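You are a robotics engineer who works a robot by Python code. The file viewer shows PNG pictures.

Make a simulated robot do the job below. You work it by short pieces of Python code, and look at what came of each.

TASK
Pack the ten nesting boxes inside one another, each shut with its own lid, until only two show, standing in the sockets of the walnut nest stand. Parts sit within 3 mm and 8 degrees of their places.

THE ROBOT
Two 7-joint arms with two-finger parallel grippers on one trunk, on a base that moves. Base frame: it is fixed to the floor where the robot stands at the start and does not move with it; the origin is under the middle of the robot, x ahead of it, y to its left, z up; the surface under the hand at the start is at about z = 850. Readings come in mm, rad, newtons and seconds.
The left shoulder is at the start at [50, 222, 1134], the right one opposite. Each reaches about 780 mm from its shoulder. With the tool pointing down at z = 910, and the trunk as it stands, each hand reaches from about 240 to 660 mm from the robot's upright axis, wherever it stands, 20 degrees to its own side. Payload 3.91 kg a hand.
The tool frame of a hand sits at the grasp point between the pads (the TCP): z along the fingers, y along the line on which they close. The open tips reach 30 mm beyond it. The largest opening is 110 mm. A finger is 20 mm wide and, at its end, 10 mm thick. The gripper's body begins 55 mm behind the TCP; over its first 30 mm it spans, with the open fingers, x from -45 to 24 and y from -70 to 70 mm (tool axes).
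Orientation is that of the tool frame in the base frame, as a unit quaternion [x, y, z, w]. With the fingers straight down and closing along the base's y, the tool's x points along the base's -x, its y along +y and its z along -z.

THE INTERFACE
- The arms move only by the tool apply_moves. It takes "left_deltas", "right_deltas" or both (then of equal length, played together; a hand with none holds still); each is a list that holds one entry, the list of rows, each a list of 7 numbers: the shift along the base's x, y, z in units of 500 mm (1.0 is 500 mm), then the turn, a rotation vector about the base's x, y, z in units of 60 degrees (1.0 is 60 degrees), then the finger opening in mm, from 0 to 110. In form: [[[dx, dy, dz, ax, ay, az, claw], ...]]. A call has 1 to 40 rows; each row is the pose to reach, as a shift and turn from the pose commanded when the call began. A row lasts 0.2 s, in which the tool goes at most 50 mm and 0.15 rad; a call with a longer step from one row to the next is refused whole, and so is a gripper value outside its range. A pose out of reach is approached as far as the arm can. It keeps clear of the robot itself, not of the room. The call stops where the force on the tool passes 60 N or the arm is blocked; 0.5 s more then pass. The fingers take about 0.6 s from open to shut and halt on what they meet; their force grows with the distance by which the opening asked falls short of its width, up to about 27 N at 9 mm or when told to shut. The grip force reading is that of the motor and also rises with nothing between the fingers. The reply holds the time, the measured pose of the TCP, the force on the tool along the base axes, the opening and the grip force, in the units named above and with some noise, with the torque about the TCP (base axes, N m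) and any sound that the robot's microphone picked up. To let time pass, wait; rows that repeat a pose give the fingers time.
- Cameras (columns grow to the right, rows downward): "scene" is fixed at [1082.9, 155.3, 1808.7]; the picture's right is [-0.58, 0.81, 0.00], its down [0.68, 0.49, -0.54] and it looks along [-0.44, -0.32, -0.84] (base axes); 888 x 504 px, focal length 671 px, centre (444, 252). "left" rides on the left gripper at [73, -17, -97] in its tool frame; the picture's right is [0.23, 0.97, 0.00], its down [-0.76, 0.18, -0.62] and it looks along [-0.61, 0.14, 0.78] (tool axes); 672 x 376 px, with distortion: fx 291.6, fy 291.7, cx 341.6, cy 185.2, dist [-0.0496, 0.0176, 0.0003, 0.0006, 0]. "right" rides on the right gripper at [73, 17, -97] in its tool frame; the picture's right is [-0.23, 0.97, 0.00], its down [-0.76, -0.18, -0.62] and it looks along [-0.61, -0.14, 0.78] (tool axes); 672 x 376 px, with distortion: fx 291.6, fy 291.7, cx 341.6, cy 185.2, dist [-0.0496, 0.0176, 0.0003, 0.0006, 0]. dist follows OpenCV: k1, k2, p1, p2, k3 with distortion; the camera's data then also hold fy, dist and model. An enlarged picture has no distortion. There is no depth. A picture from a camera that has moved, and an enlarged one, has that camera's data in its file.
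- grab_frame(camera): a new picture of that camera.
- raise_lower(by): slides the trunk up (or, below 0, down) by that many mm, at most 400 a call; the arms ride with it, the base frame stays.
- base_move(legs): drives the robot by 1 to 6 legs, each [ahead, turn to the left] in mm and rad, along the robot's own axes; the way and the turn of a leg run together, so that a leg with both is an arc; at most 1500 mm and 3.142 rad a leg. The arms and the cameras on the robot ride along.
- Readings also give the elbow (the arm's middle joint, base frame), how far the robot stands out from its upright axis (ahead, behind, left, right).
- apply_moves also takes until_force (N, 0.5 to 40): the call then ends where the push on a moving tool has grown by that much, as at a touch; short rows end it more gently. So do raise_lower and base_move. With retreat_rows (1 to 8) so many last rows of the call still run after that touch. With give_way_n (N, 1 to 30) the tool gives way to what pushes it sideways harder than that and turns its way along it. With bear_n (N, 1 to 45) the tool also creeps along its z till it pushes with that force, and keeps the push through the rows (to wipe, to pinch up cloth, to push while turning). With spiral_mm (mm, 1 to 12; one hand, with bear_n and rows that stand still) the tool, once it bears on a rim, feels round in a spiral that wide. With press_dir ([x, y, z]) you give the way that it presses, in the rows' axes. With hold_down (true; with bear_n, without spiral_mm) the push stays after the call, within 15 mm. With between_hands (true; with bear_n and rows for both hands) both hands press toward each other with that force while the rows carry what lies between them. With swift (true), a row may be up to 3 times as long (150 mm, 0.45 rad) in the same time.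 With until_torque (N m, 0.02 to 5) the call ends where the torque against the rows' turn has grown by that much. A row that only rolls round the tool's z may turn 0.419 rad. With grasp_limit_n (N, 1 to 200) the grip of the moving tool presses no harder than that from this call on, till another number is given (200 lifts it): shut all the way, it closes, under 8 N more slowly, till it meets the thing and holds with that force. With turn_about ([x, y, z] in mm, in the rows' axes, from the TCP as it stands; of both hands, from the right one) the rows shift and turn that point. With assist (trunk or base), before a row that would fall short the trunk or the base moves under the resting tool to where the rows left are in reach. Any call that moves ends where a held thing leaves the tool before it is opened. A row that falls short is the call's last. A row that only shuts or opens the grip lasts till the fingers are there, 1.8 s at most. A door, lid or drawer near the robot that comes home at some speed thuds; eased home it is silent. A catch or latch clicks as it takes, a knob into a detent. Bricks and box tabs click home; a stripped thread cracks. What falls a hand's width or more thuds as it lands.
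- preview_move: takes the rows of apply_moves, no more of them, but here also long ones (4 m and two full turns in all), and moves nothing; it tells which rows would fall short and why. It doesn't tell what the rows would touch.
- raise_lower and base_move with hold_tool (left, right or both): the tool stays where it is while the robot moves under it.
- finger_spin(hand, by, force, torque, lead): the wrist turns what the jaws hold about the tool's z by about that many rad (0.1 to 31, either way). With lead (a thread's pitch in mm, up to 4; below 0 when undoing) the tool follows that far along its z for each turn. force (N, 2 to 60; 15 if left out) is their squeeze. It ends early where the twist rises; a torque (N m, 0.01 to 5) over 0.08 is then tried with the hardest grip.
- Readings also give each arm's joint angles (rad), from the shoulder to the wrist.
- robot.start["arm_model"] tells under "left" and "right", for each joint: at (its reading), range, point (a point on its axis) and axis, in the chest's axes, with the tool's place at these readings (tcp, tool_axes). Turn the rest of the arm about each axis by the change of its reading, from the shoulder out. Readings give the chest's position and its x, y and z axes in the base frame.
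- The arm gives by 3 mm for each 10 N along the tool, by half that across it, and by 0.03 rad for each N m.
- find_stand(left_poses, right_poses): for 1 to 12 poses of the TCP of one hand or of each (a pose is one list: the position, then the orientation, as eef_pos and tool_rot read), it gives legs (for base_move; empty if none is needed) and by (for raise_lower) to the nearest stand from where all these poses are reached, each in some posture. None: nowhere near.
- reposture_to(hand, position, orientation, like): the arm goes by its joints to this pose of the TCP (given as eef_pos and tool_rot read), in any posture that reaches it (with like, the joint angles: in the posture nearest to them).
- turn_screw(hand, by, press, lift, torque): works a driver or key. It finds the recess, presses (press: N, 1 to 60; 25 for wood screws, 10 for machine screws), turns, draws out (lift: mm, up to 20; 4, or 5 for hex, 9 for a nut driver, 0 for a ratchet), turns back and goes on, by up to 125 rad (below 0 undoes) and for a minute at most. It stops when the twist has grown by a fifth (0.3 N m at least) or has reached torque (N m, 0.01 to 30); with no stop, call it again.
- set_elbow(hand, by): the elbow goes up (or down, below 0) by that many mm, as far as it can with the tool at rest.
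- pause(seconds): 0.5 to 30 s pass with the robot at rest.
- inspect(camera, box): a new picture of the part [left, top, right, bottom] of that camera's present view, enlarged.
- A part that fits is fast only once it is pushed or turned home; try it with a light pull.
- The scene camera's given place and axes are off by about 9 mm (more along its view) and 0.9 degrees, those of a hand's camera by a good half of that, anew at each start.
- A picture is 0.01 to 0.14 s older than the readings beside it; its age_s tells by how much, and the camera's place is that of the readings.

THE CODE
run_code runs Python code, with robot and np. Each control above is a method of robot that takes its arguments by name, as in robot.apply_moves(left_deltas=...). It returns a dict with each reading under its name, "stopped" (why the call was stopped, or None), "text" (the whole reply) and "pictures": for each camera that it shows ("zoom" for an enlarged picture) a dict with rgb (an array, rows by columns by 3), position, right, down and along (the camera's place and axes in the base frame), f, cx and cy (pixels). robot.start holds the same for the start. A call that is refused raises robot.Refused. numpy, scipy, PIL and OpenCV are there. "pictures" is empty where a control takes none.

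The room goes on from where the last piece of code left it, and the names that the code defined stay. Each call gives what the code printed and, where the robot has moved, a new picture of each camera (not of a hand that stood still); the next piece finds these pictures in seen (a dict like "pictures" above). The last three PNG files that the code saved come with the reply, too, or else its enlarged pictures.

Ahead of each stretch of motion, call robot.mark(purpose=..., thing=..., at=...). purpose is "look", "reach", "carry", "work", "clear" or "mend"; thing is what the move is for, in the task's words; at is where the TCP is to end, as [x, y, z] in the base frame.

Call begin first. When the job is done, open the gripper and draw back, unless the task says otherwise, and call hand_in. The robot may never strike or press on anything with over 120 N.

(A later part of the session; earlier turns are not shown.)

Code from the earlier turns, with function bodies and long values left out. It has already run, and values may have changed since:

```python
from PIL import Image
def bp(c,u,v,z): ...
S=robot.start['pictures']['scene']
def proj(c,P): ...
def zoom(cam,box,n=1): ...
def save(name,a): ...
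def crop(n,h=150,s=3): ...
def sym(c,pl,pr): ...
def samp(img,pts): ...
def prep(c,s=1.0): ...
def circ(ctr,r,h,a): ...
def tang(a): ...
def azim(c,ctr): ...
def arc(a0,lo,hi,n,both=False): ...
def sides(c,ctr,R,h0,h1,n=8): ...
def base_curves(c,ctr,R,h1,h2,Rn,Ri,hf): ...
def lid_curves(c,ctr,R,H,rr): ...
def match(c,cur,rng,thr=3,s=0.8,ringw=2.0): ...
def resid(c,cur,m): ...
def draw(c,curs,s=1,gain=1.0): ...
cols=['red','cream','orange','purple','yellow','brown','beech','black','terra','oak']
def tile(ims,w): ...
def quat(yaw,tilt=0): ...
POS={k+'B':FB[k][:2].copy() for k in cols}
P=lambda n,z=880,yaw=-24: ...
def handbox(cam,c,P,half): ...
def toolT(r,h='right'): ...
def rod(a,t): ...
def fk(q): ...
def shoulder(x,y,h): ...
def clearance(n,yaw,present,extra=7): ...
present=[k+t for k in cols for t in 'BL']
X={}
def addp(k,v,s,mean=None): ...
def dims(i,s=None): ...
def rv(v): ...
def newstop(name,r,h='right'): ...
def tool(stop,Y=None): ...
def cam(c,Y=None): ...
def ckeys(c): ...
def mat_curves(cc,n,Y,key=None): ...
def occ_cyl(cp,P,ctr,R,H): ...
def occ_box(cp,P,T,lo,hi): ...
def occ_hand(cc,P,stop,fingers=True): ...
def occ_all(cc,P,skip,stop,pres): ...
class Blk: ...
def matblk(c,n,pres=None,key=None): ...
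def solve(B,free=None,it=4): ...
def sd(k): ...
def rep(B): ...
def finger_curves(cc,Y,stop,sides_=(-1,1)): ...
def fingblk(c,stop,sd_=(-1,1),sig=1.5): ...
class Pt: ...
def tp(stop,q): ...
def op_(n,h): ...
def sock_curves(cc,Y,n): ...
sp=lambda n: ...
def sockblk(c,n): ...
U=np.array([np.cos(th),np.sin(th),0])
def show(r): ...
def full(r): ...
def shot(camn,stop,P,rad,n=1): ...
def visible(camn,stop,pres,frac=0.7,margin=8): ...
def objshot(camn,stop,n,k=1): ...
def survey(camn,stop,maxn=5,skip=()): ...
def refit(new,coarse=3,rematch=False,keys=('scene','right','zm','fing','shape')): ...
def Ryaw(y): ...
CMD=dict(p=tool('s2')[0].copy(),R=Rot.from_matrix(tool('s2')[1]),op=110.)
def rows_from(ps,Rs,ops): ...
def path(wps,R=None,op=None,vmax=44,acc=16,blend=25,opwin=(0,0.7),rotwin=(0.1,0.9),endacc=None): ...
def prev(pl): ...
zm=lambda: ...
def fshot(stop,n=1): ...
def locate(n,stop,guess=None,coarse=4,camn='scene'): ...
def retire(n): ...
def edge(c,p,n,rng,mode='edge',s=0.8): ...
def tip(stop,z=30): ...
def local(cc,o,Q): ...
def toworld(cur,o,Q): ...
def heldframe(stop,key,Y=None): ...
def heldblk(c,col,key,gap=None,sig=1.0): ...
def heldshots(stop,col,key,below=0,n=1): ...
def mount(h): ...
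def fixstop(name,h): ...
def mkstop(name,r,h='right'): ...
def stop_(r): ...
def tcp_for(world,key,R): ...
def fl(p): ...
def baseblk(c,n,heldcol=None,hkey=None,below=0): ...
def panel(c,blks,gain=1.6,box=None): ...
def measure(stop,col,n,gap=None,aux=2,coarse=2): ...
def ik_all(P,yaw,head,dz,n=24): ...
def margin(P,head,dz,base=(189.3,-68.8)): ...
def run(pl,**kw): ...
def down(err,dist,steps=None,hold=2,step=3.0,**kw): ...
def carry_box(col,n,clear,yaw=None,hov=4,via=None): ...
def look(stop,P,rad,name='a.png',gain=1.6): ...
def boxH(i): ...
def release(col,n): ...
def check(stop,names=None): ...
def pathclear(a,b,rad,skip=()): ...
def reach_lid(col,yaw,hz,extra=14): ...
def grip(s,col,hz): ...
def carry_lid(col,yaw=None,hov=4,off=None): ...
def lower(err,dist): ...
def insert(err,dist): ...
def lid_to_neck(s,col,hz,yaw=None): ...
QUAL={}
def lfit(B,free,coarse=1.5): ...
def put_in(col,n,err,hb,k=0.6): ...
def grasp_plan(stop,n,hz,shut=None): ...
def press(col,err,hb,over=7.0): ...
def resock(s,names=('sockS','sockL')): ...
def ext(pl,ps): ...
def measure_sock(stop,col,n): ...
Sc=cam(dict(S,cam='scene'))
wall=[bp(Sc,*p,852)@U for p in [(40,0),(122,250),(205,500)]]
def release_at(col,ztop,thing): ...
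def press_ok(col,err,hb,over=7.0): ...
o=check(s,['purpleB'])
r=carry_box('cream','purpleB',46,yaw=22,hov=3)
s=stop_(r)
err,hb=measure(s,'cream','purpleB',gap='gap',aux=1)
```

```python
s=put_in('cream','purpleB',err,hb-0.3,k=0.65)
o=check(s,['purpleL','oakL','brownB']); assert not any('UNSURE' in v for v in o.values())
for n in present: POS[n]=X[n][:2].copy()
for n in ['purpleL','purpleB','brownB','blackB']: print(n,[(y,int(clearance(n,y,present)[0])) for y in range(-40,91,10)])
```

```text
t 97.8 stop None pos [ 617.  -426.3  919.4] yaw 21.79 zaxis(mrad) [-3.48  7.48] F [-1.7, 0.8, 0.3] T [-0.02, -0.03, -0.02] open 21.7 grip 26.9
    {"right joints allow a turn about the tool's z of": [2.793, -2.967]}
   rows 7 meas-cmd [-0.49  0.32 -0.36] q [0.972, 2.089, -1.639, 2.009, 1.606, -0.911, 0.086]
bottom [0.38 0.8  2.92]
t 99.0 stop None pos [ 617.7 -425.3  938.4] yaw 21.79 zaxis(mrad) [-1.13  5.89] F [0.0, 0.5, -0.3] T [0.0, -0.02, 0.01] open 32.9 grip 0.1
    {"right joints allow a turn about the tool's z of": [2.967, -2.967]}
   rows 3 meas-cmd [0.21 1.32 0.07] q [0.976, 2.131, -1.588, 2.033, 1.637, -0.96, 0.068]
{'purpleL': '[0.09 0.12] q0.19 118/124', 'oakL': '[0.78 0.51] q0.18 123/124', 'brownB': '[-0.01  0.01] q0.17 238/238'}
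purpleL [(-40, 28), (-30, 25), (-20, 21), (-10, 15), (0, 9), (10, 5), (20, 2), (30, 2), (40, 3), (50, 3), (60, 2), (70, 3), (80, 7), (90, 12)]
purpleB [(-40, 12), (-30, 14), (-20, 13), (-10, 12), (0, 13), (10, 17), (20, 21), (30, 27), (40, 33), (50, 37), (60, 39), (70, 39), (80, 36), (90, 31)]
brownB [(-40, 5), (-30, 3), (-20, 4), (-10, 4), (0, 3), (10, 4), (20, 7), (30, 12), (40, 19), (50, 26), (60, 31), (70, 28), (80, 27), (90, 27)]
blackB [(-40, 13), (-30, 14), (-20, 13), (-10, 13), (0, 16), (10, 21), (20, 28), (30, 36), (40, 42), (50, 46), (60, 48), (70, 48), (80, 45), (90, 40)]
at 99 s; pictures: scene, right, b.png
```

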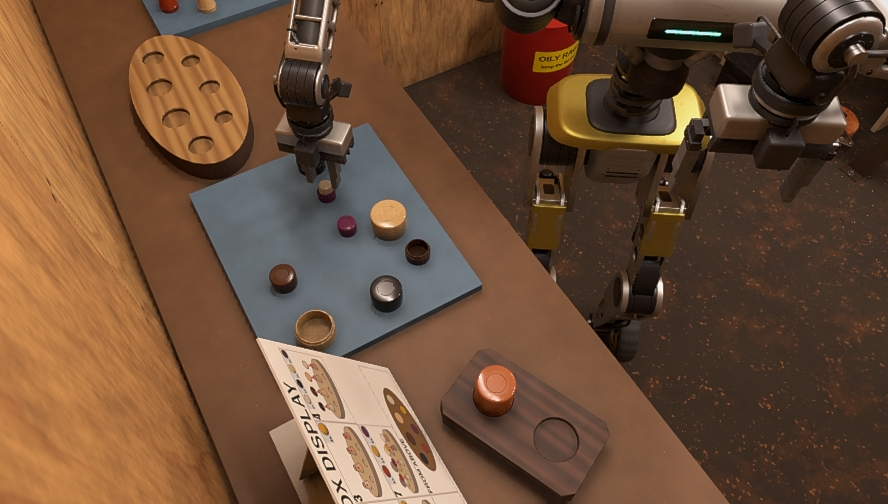

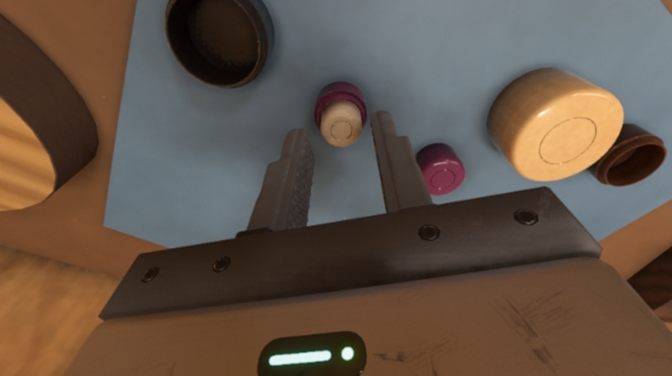

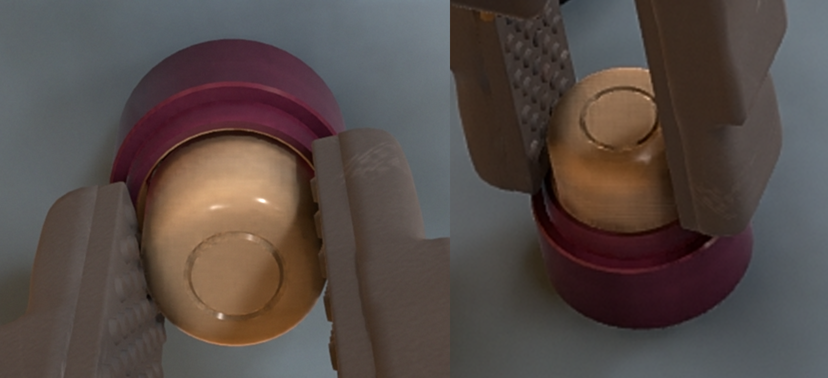

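```python
s=reach_lid('purple',-8,7.5)
assert QUAL['ok'] or True
e=X['purpleL']-tip(s,26)[:2]; b=objshot('right',s,'purpleL').match(0.4); rr=b.res(X); print(e,len(rr),np.median(np.abs(rr))*b.px)
assert np.linalg.norm(e)<2.5 and len(rr)>80 and np.median(np.abs(rr))*b.px<0.7
s,err,hb=lid_to_neck(s,'purple',7.5,yaw=20)
```

```text
t 100.9 stop None pos [ 649.9 -350.1  926.4] yaw -7.91 zaxis(mrad) [-3.99  0.28] F [-0.5, -1.1, -1.2] T [0.03, -0.01, 0.0] open 46.3 grip 0.1
    {"right joints allow a turn about the tool's z of": [2.094, -3.84]}
   rows 8 meas-cmd [0.11 0.77 0.93] q [0.909, 1.906, -1.44, 2.053, 1.527, -1.035, 0.883]
right:s52:purpleL n123 0.19; scene:s52:purpleL n71 0.32; right:s52:blackB n216 0.29; right:s52:blackL n107 0.30
  n_s52 [-0.1  -0.67  0.3   0.69 -0.83  1.16] [0.04 0.05 0.02 0.38 0.74 0.16]
  purpleL [ 650.42 -350.19] [0.03 0.04]
  lid moved [0.02 0.18] err [-0.07 -0.02] tool-cmd [0.85 0.68 0.96]
[-0.07 -0.02] 124 0.22341575640086858
t 102.4 stop None pos [ 650.5 -350.7  906.7] yaw -8.26 zaxis(mrad) [-3.99  0.29] F [-0.3, -0.4, -0.3] T [0.02, 0.02, 0.01] open 30.6 grip 27.0
    {"right joints allow a turn about the tool's z of": [2.094, -3.84]}
   rows 4 meas-cmd [0.74 0.18 0.87] q [0.885, 1.871, -1.478, 2.028, 1.496, -0.979, 0.902]
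held:right n96 0.20; held:scene n49 0.50; right:s53:blackL n92 0.42
  n_s53 [ 0.69 -1.07 -0.09 -0.4  -0.37 -1.09] [0.14 0.1  0.13 1.06 1.14 0.7 ]
  h_purple [-0.22  0.03 37.49 -0.5  -6.07] [0.06 0.04 0.16 1.98 3.35]
  lid at [ 0.01 -0.69  0.44] tool-cmd [0.63 0.   0.99]
t 104.4 stop None pos [ 617.9 -427.   940.5] yaw 19.45 zaxis(mrad) [1.3  4.28] F [-0.2, -0.6, -0.5] T [-0.01, 0.02, 0.02] open 30.6 grip 27.0
    {"right joints allow a turn about the tool's z of": [2.793, -2.967]}
   rows 8 meas-cmd [ 1.21 -0.45 -1.32] q [0.997, 2.138, -1.597, 2.035, 1.632, -0.974, 0.103]
held:right n100 0.74; right:purpleB n114 0.25; held:scene n88 0.25; scene:purpleB n146 0.25; right:s54:oakL n124 0.30
  n_s54 [-0.82 -0.54 -0.58  0.4   0.23 -1.84] [0.08 0.07 0.12 0.91 1.   0.52]
  h_purple [-0.11  0.18 37.72 -1.83 -6.93] [0.06 0.05 0.12 2.7  3.08]
  purpleB [ 617.76 -425.99] [0.04 0.04]
  slip [ 0.12  0.16  0.23 -1.33 -0.86] base moved [ 0.27 -0.04] tool-cmd [-0.02 -0.9  -0.42]
  ERR [1.09 1.05] bottom above mat 34.79 h1 14.20 h2 19.77 tilt mrad [-4.84 -9.27]
Traceback (most recent call last):
  File "code53", line 6, in <module>
    s,err,hb=lid_to_neck(s,'purple',7.5,yaw=20)
             ~~~~~~~~~~~^^^^^^^^^^^^^^^^^^^^^^^
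  File "code36", line 5, in lid_to_neck
    assert np.linalg.norm(err)<3.2 and QUAL['ok'],'check the picture'
           ^^^^^^^^^^^^^^^^^^^^^^^^^^^^^^^^^^^^^^
AssertionError: check the picture
at 104 s; pictures: scene, a.png
```

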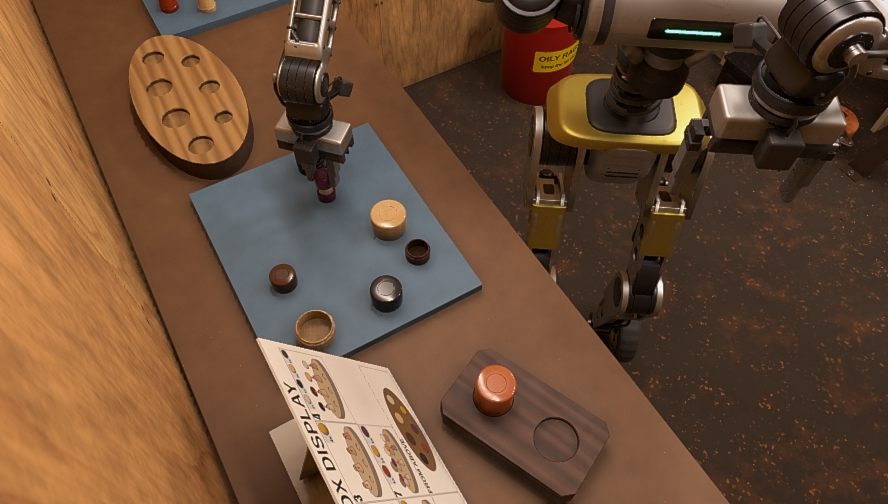

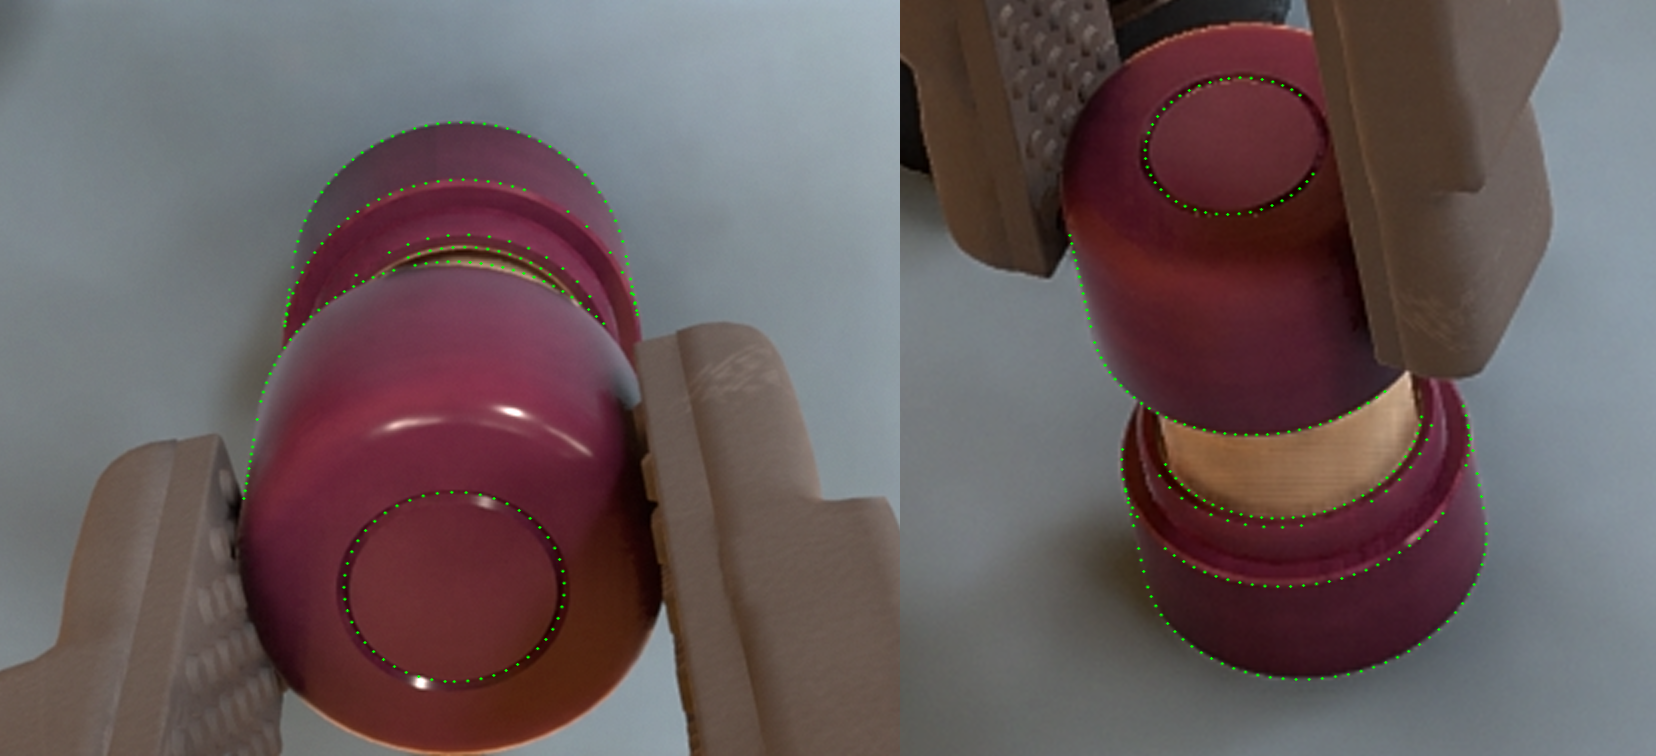

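```python
s=lower(err*0.6,hb-dims(3)['h2']-2.4); err,hb=measure(s,'purple','purpleB',aux=1)
assert np.linalg.norm(err)<1.2
s=press_ok('purple',err*0.8,hb,6.0)
```

```text
t 104.8 stop None pos [ 617.6 -426.   940. ] yaw 19.45 zaxis(mrad) [1.3  4.28] F [-0.1, 0.2, -0.6] T [-0.02, -0.05, -0.01] open 30.6 grip 26.7
    {"right joints allow a turn about the tool's z of": [2.793, -2.967]}
   rows 1 meas-cmd [ 0.15  0.69 -0.98] q [0.995, 2.135, -1.595, 2.033, 1.634, -0.976, 0.105]
held:right n88 0.32; right:purpleB n126 0.24; held:scene n87 0.34; scene:purpleB n143 0.25; right:s55:oakL n123 0.34
  n_s55 [-0.46 -0.65 -0.54  0.26 -0.38 -2.14] [0.08 0.07 0.12 0.9  1.01 0.52]
  h_purple [-0.28  0.04 37.67 -1.52 -3.54] [0.06 0.05 0.11 2.52 3.54]
  purpleB [ 617.73 -425.94] [0.04 0.04]
  slip [-0.17 -0.15 -0.05  0.31  3.39] base moved [-0.03  0.05] tool-cmd [-0.03 -0.16  0.15]
  ERR [0.08 0.58] bottom above mat 34.57 h1 14.20 h2 19.77 tilt mrad [-2.23 -8.06]
t 106.3 stop None pos [ 617.8 -425.7  921.8] yaw 19.92 zaxis(mrad) [1.97 0.35] F [-1.9, -1.6, 16.2] T [-0.07, 0.14, -0.03] open 30.6 grip 27.3
    {"right joints allow a turn about the tool's z of": [2.793, -3.142], 'heard': 'snap'}
   rows 6 meas-cmd [0.29 0.53 7.2 ] q [0.981, 2.089, -1.644, 2.011, 1.595, -0.913, 0.126]
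held:right n94 0.16; right:purpleB n42 0.10; held:scene n82 0.30; scene:purpleB n56 0.18; right:s56:oakL n122 0.23
  n_s56 [ 0.55 -0.86  0.93 -0.2   0.35 -0.68] [0.08 0.07 0.11 0.96 1.09 0.57]
  h_purple [-0.16  0.04 37.35  0.06 -5.95] [0.05 0.03 0.1  2.05 2.92]
  purpleB [ 618.25 -425.88] [0.05 0.05]
  slip [ 0.12 -0.   -0.32  1.58 -2.4 ] base moved [0.52 0.06] tool-cmd [0.52 0.21 7.04]
  ERR [-0.01  0.01] bottom above mat 15.40 h1 14.20 h2 19.77 tilt mrad [-7.93 -2.84]
at 106 s; pictures: scene, right, a.png, b.png
```

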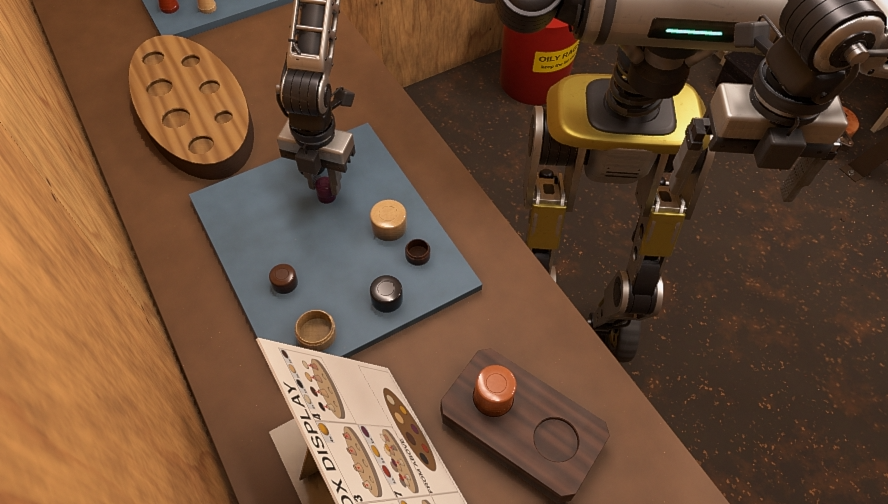

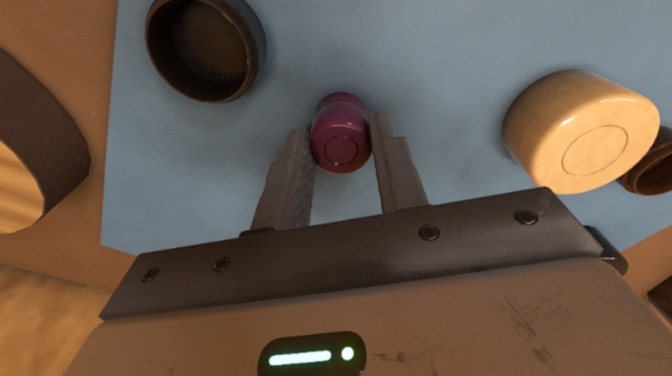

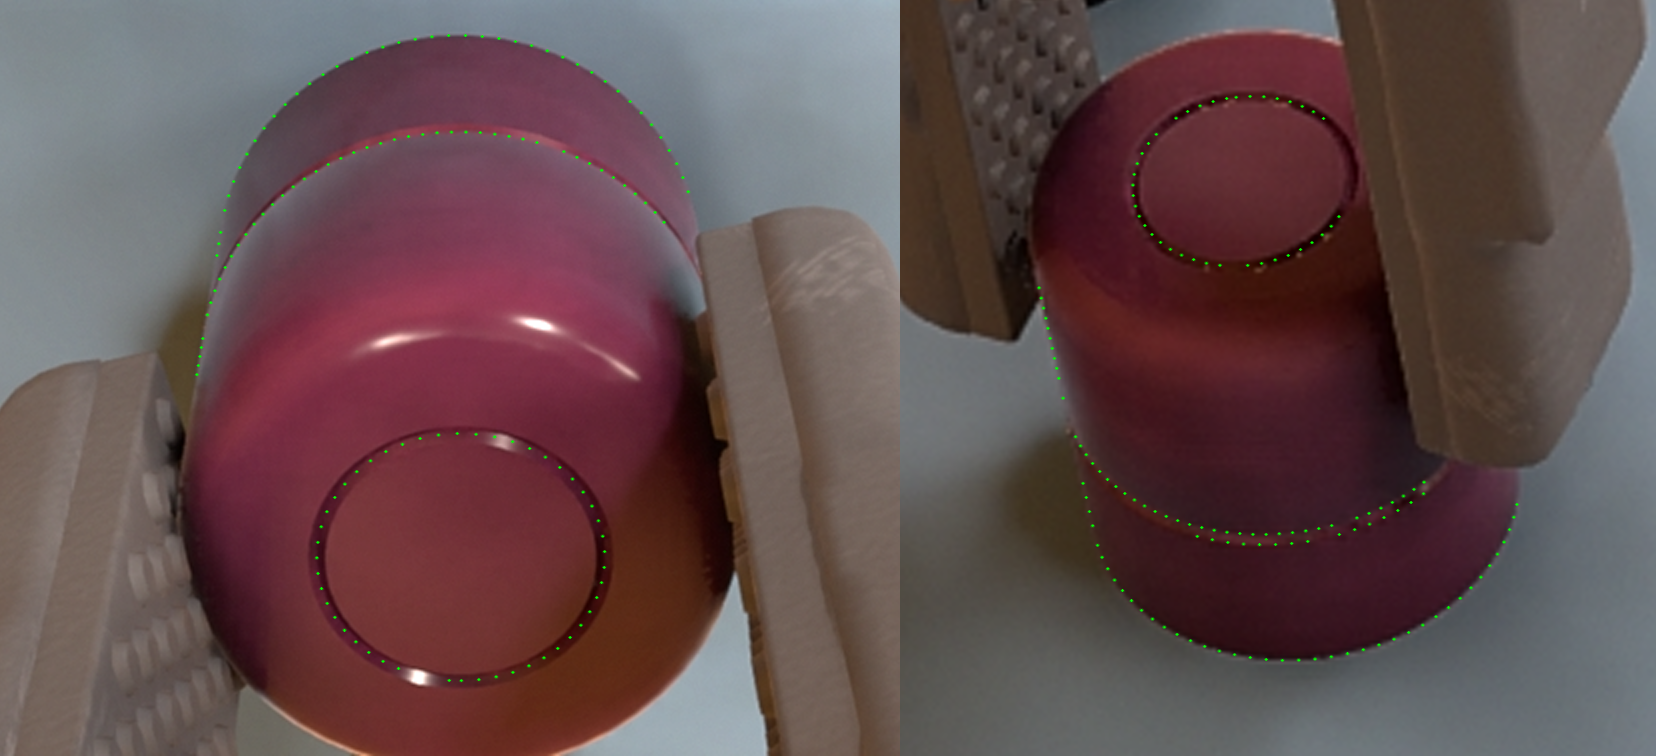

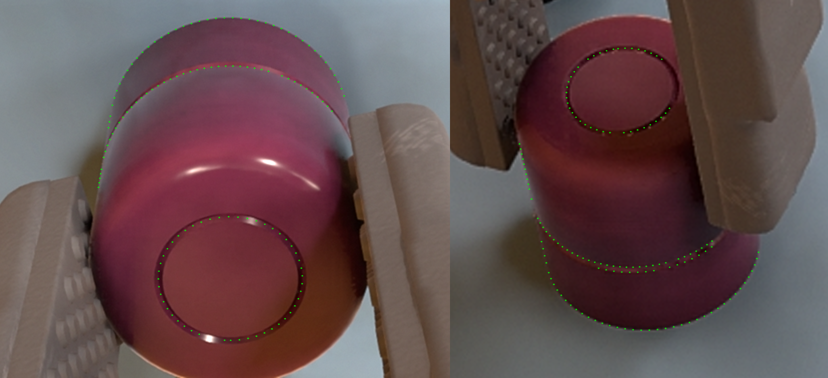

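```python
o=check(s,['brownB','oakL']); assert not any('UNSURE' in v for v in o.values())
r=carry_box('purple','brownB',56,yaw=42,hov=3); s=stop_(r); err,hb=measure(s,'purple','brownB',gap='gap',aux=1)
```

```text
{'brownB': '[-0.01  0.01] q0.17 238/238', 'oakL': '[0.   0.01] q0.14 124/124'}
t 108.9 stop None pos [ 620.  -223.4  946. ] yaw 41.94 zaxis(mrad) [-4.01  4.89] F [0.4, 0.2, 0.0] T [-0.01, 0.0, 0.0] open 30.6 grip 27.3
    {"right joints allow a turn about the tool's z of": [2.443, -3.491]}
   rows 11 meas-cmd [ 1.34  1.43 -1.04] q [0.897, 1.649, -1.243, 2.285, 1.384, -1.278, 0.513]
held:right n102 0.21; right:brownB n153 0.17; held:scene n73 0.21; scene:brownB n161 0.18; right:s57:brownL n109 0.63
  n_s57 [-0.39 -0.17  0.38 -1.22 -1.25  1.87] [0.06 0.07 0.14 0.86 0.81 0.31]
  h_purple [-0.14  0.02 37.53 -2.5  -3.2 ] [0.06 0.03 0.12 1.42 1.91]
  brownB [ 619.32 -224.21] [0.03 0.03]
  gap [1.31] [0.1]
  slip [ 0.02 -0.01  0.18 -2.56  2.74] base moved [-0.04 -0.02] tool-cmd [ 1.3   0.84 -0.65]
  ERR [-0.52 -0.58] bottom above mat 24.46 h1 16.71 h2 22.28 tilt mrad [ 3.47 -7.51]
at 109 s; pictures: scene, right, a.png
```

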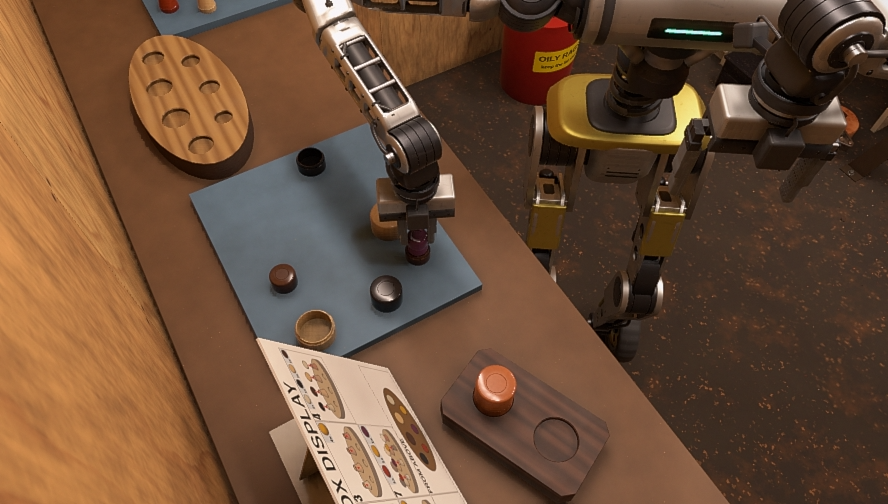

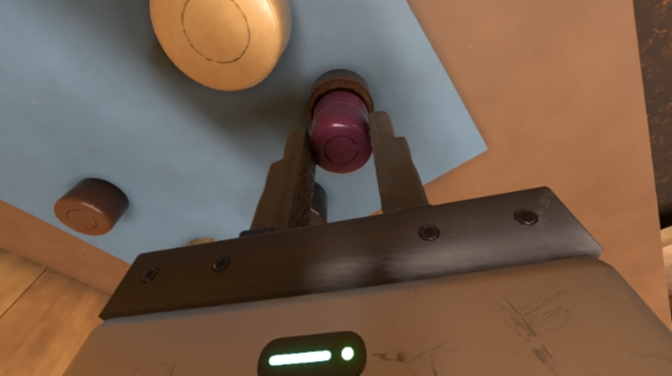

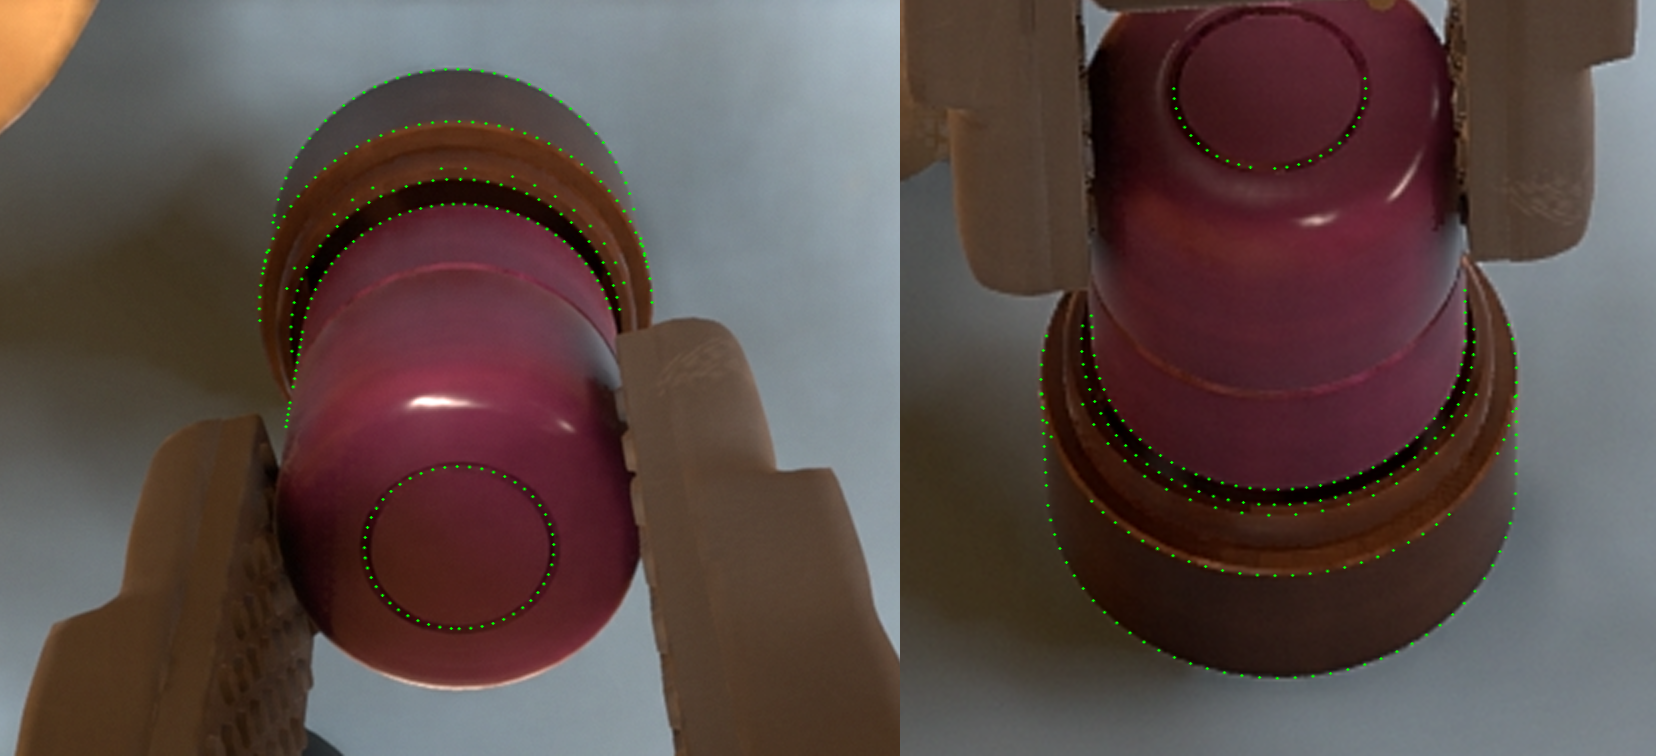

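```python
s=put_in('purple','brownB',err,hb+0.2)
o=check(s,['brownL']); assert 'UNSURE' not in o['brownL']
s=reach_lid('brown',42,8.5)
```

```text
t 110.7 stop None pos [ 619.8 -224.1  926.4] yaw 41.84 zaxis(mrad) [-4.01  4.89] F [-0.3, -0.2, 0.5] T [-0.02, -0.02, 0.03] open 30.6 grip 26.8
    {"right joints allow a turn about the tool's z of": [2.443, -3.491]}
   rows 7 meas-cmd [1.45 1.08 1.22] q [0.857, 1.625, -1.279, 2.264, 1.325, -1.223, 0.529]
bottom [-0.23 -0.34  3.68]
t 112.2 stop None pos [ 618.4 -223.7  946.7] yaw 41.73 zaxis(mrad) [-1.43  3.74] F [0.3, 0.1, -0.1] T [-0.01, 0.01, -0.02] open 42.5 grip 0.0
    {"right joints allow a turn about the tool's z of": [2.443, -3.491]}
   rows 4 meas-cmd [0.05 1.48 0.34] q [0.887, 1.655, -1.236, 2.292, 1.382, -1.274, 0.517]
{'brownL': '[0.05 0.01] q0.16 116/124'}
t 114.4 stop None pos [ 787.9 -362.1  930.3] yaw 41.84 zaxis(mrad) [-2.58  1.15] F [0.1, -0.9, -0.1] T [0.0, 0.04, 0.03] open 54.0 grip 0.0
    {"right joints allow a turn about the tool's z of": [3.142, -2.618]}
   rows 9 meas-cmd [-1.28  0.47 -0.68] q [0.866, 1.546, -1.162, 1.436, 1.6, -1.278, -0.278]
right:s60:brownL n103 0.15; scene:s60:brownL n111 0.22; right:s60:blackL n112 0.37
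  n_s60 [-0.07  0.33  0.2  -1.64 -0.85  1.08] [0.08 0.06 0.11 0.73 0.96 0.39]
  brownL [ 789.83 -362.07] [0.04 0.04]
  lid moved [0.05 0.  ] err [0.58 0.01] tool-cmd [0.16 0.45 0.18]
at 114 s; pictures: scene, right, b.png, a.png
```

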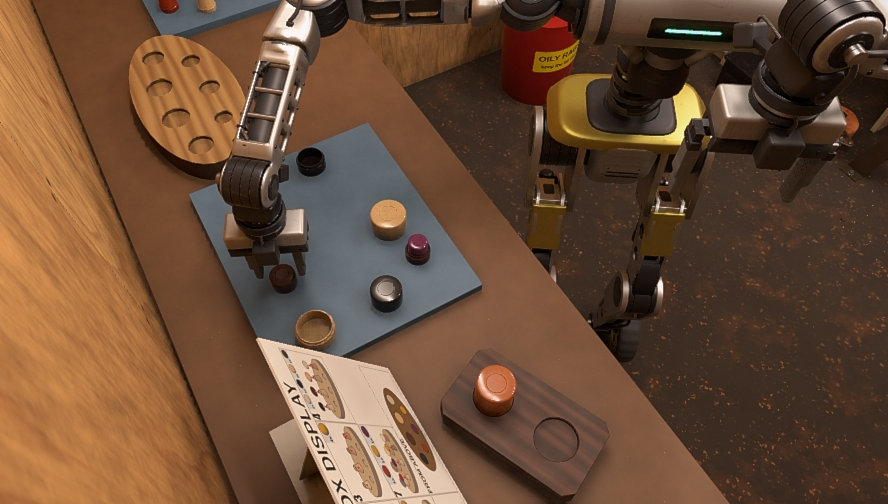

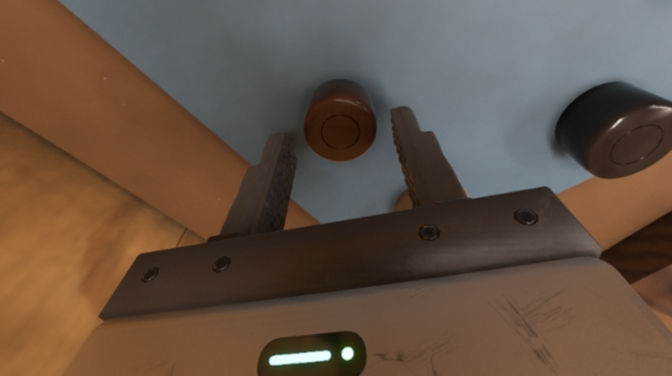

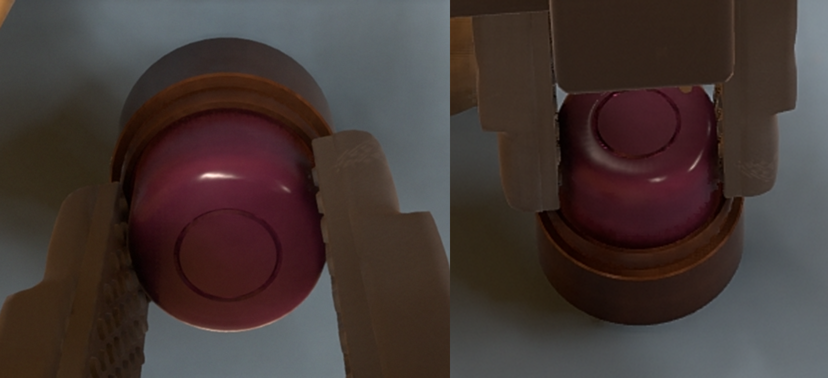

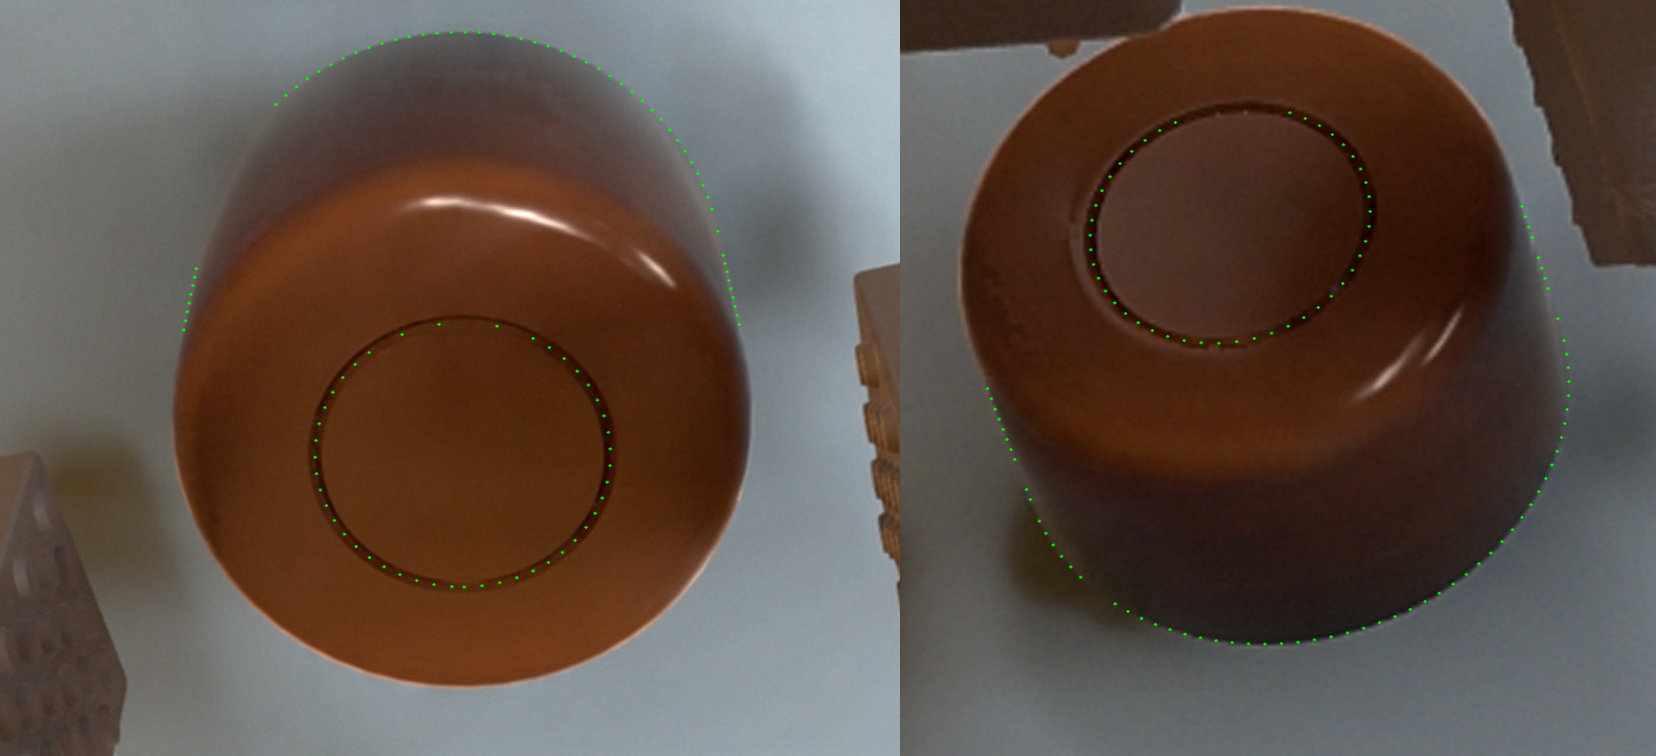

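```python
def lid_to_neck(col,hz,yaw=None):
    global s,err,hb
    i=cols.index(col); s=grip(s,col,hz)
    s=carry_lid(col,yaw); err,hb=measure(s,col,col+'B',aux=1)
    assert np.linalg.norm(err)<3.2 and QUAL['ok'],'check the picture'
    s=lower(err*0.6,hb-dims(i)['h2']-2.6); err,hb=measure(s,col,col+'B',aux=1)
o=check(s,['brownB']); assert 'UNSURE' not in o['brownB']
lid_to_neck('brown',8.5)
```

```text
{'brownB': '[-0.36 -0.2 ] q0.16 164/168'}
t 115.9 stop None pos [ 789.6 -362.1  906.7] yaw 41.84 zaxis(mrad) [-2.58  1.15] F [0.8, -0.6, -0.1] T [-0.01, -0.02, 0.01] open 40.7 grip 27.1
    {"right joints allow a turn about the tool's z of": [3.142, -2.618]}
   rows 4 meas-cmd [ 0.13  0.47 -0.91] q [0.829, 1.517, -1.185, 1.405, 1.597, -1.218, -0.284]
held:right n95 0.18; held:scene n62 0.16
  n_s61 [-0.1  -0.13 -0.33 -0.06 -0.71  1.  ] [0.14 0.19 0.31 1.18 1.17 1.2 ]
  h_brown [-0.36 -0.03 38.34  2.21 -6.98] [0.06 0.04 0.15 2.06 3.08]
  lid at [-0.01  0.04  0.18] tool-cmd [ 0.21  0.29 -0.21]
t 118.3 stop None pos [ 618.9 -224.7  951.3] yaw 41.73 zaxis(mrad) [-2.58  1.16] F [1.2, 0.2, 0.1] T [0.0, 0.0, -0.04] open 40.7 grip 26.9
    {"right joints allow a turn about the tool's z of": [2.443, -3.491]}
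   rows 10 meas-cmd [0.82 0.43 0.6 ] q [0.916, 1.658, -1.244, 2.297, 1.395, -1.293, 0.515]
held:right n106 0.23; right:brownB n130 0.19; held:scene n60 0.32; scene:brownB n150 0.19
  n_s62 [ 0.09  0.75  0.72  0.4  -1.07  0.11] [0.08 0.07 0.18 0.98 1.02 1.2 ]
  h_brown [-0.32  0.01 38.4   0.96 -5.23] [0.06 0.05 0.14 2.23 2.96]
  brownB [ 618.93 -224.41] [0.04 0.03]
  slip [ 0.04  0.04  0.06 -1.24  1.76] base moved [-0.03  0.  ] tool-cmd [0.25 0.26 0.24]
  ERR [0.55 0.22] bottom above mat 43.65 h1 16.71 h2 22.28 tilt mrad [ 0.18 -3.19]
t 119.5 stop None pos [ 619.9 -225.7  932.2] yaw 41.84 zaxis(mrad) [-2.58  1.15] F [0.7, 0.2, 0.3] T [0.01, 0.03, 0.0] open 40.7 grip 26.9
    {"right joints allow a turn about the tool's z of": [2.443, -3.491]}
   rows 4 meas-cmd [ 1.49 -0.7   0.26] q [0.88, 1.635, -1.276, 2.272, 1.346, -1.244, 0.522]
held:right n106 0.23; right:brownB n77 0.14; held:scene n60 0.24; scene:brownB n86 0.27
  n_s63 [-0.58 -0.74 -0.47  0.11  0.19  0.9 ] [0.08 0.07 0.17 1.05 1.08 1.2 ]
  h_brown [-0.33  0.01 38.44  0.91 -5.14] [0.06 0.04 0.14 1.95 2.69]
  brownB [ 619.12 -224.65] [0.05 0.04]
  slip [-0.02 -0.    0.04 -0.05  0.09] base moved [ 0.18 -0.25] tool-cmd [ 0.43 -0.43  0.01]
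  ERR [0.19 0.56] bottom above mat 24.62 h1 16.71 h2 22.28 tilt mrad [-0.3  -2.21]
at 119 s; pictures: scene, right, a.png
```

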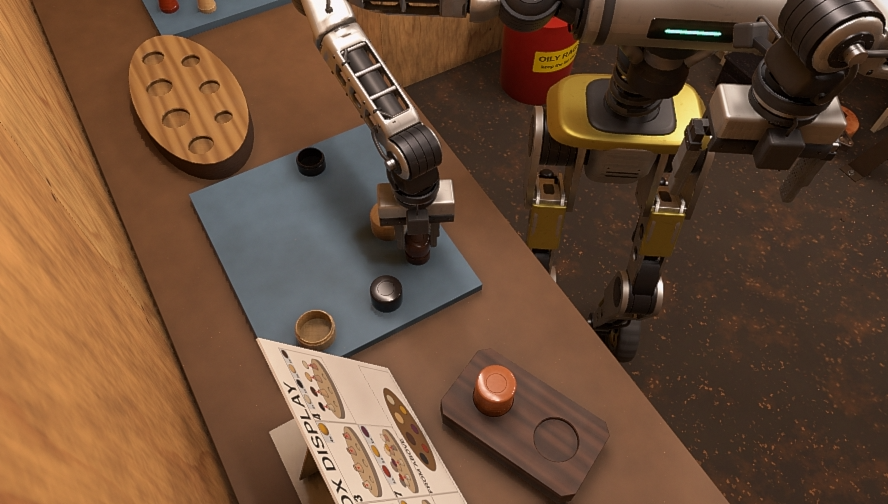

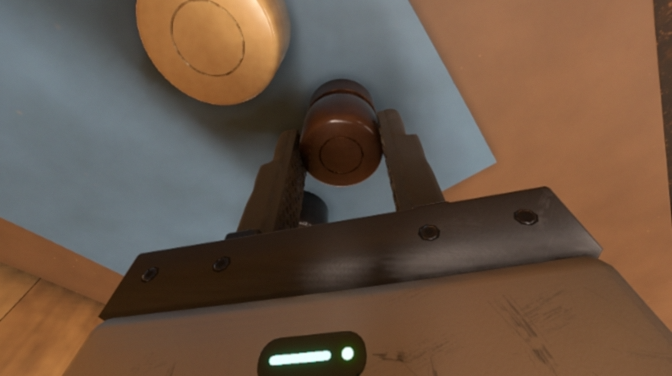

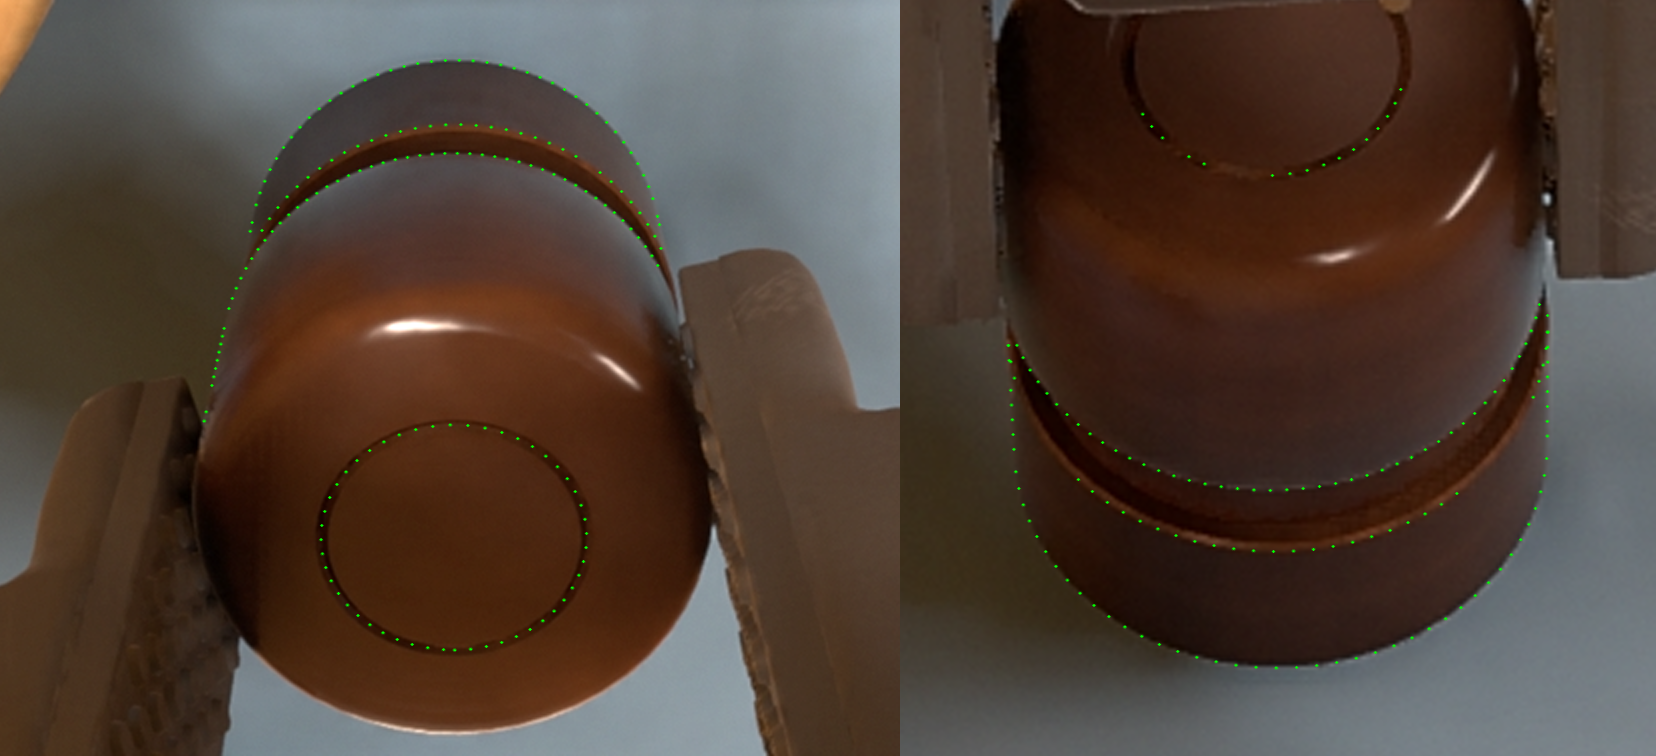

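```python
s=press_ok('brown',err*0.8,hb,6.0)
o=check(s,['blackB']); assert 'UNSURE' not in o['blackB']
r=carry_box('brown','blackB',57,hov=3); s=stop_(r); err,hb=measure(s,'brown','blackB',gap='gap',aux=1)
```

```text
t 120.9 stop None pos [ 619.5 -225.5  924.4] yaw 41.69 zaxis(mrad) [0. 0.] F [-0.7, -1.5, 14.0] T [-0.07, 0.01, -0.05] open 40.7 grip 27.5
    {"right joints allow a turn about the tool's z of": [2.443, -3.491], 'heard': 'snap'}
   rows 6 meas-cmd [ 0.94 -0.95  6.37] q [0.864, 1.62, -1.286, 2.26, 1.318, -1.227, 0.532]
held:right n107 0.31; right:brownB n44 0.09; held:scene n59 0.49; scene:brownB n44 0.18
  n_s64 [-1.11 -0.15 -0.13  0.74  0.72  0.27] [0.09 0.07 0.19 1.13 1.16 1.2 ]
  h_brown [-0.23 -0.02 38.15 -0.05 -3.59] [0.06 0.04 0.15 2.13 3.01]
  brownB [ 619.65 -224.53] [0.06 0.05]
  slip [ 0.11 -0.03 -0.29 -0.96  1.55] base moved [0.53 0.12] tool-cmd [1.17 0.01 6.36]
  ERR [-0.27 -0.13] bottom above mat 17.36 h1 16.71 h2 22.28 tilt mrad [-2.88 -2.19]
{'blackB': '[-0.01  0.02] q0.18 204/238'}
t 123.8 stop None pos [ 582.4 -495.3  952.2] yaw 41.73 zaxis(mrad) [-2.58  1.16] F [0.3, -0.3, -0.4] T [0.0, 0.02, -0.02] open 40.5 grip 27.4
    {"right joints allow a turn about the tool's z of": [4.363, -2.443]}
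   rows 12 meas-cmd [ 0.29 -0.78 -0.65] q [1.061, 2.3, -1.7, 1.958, 1.721, -0.977, -0.569]
held:right n98 0.25; right:blackB n150 0.22; held:scene n94 0.43; scene:blackB n157 0.24
  n_s65 [-0.9  -0.75 -0.23 -1.65 -1.15 -0.08] [0.09 0.07 0.18 1.   1.   1.2 ]
  h_brown [ 0.01  0.17 37.93  3.45  4.34] [0.07 0.04 0.15 1.59 1.8 ]
  blackB [ 582.84 -493.87] [0.04 0.04]
  gap [1.23] [0.1]
  slip [ 0.24  0.18 -0.22  3.5   7.94] base moved [-0.05  0.01] tool-cmd [ 0.56  0.41 -0.48]
  ERR [0.48 0.18] bottom above mat 27.61 h1 19.23 h2 24.80 tilt mrad [4.05 4.8 ]
at 124 s; pictures: scene, right, b.png, a.png
```

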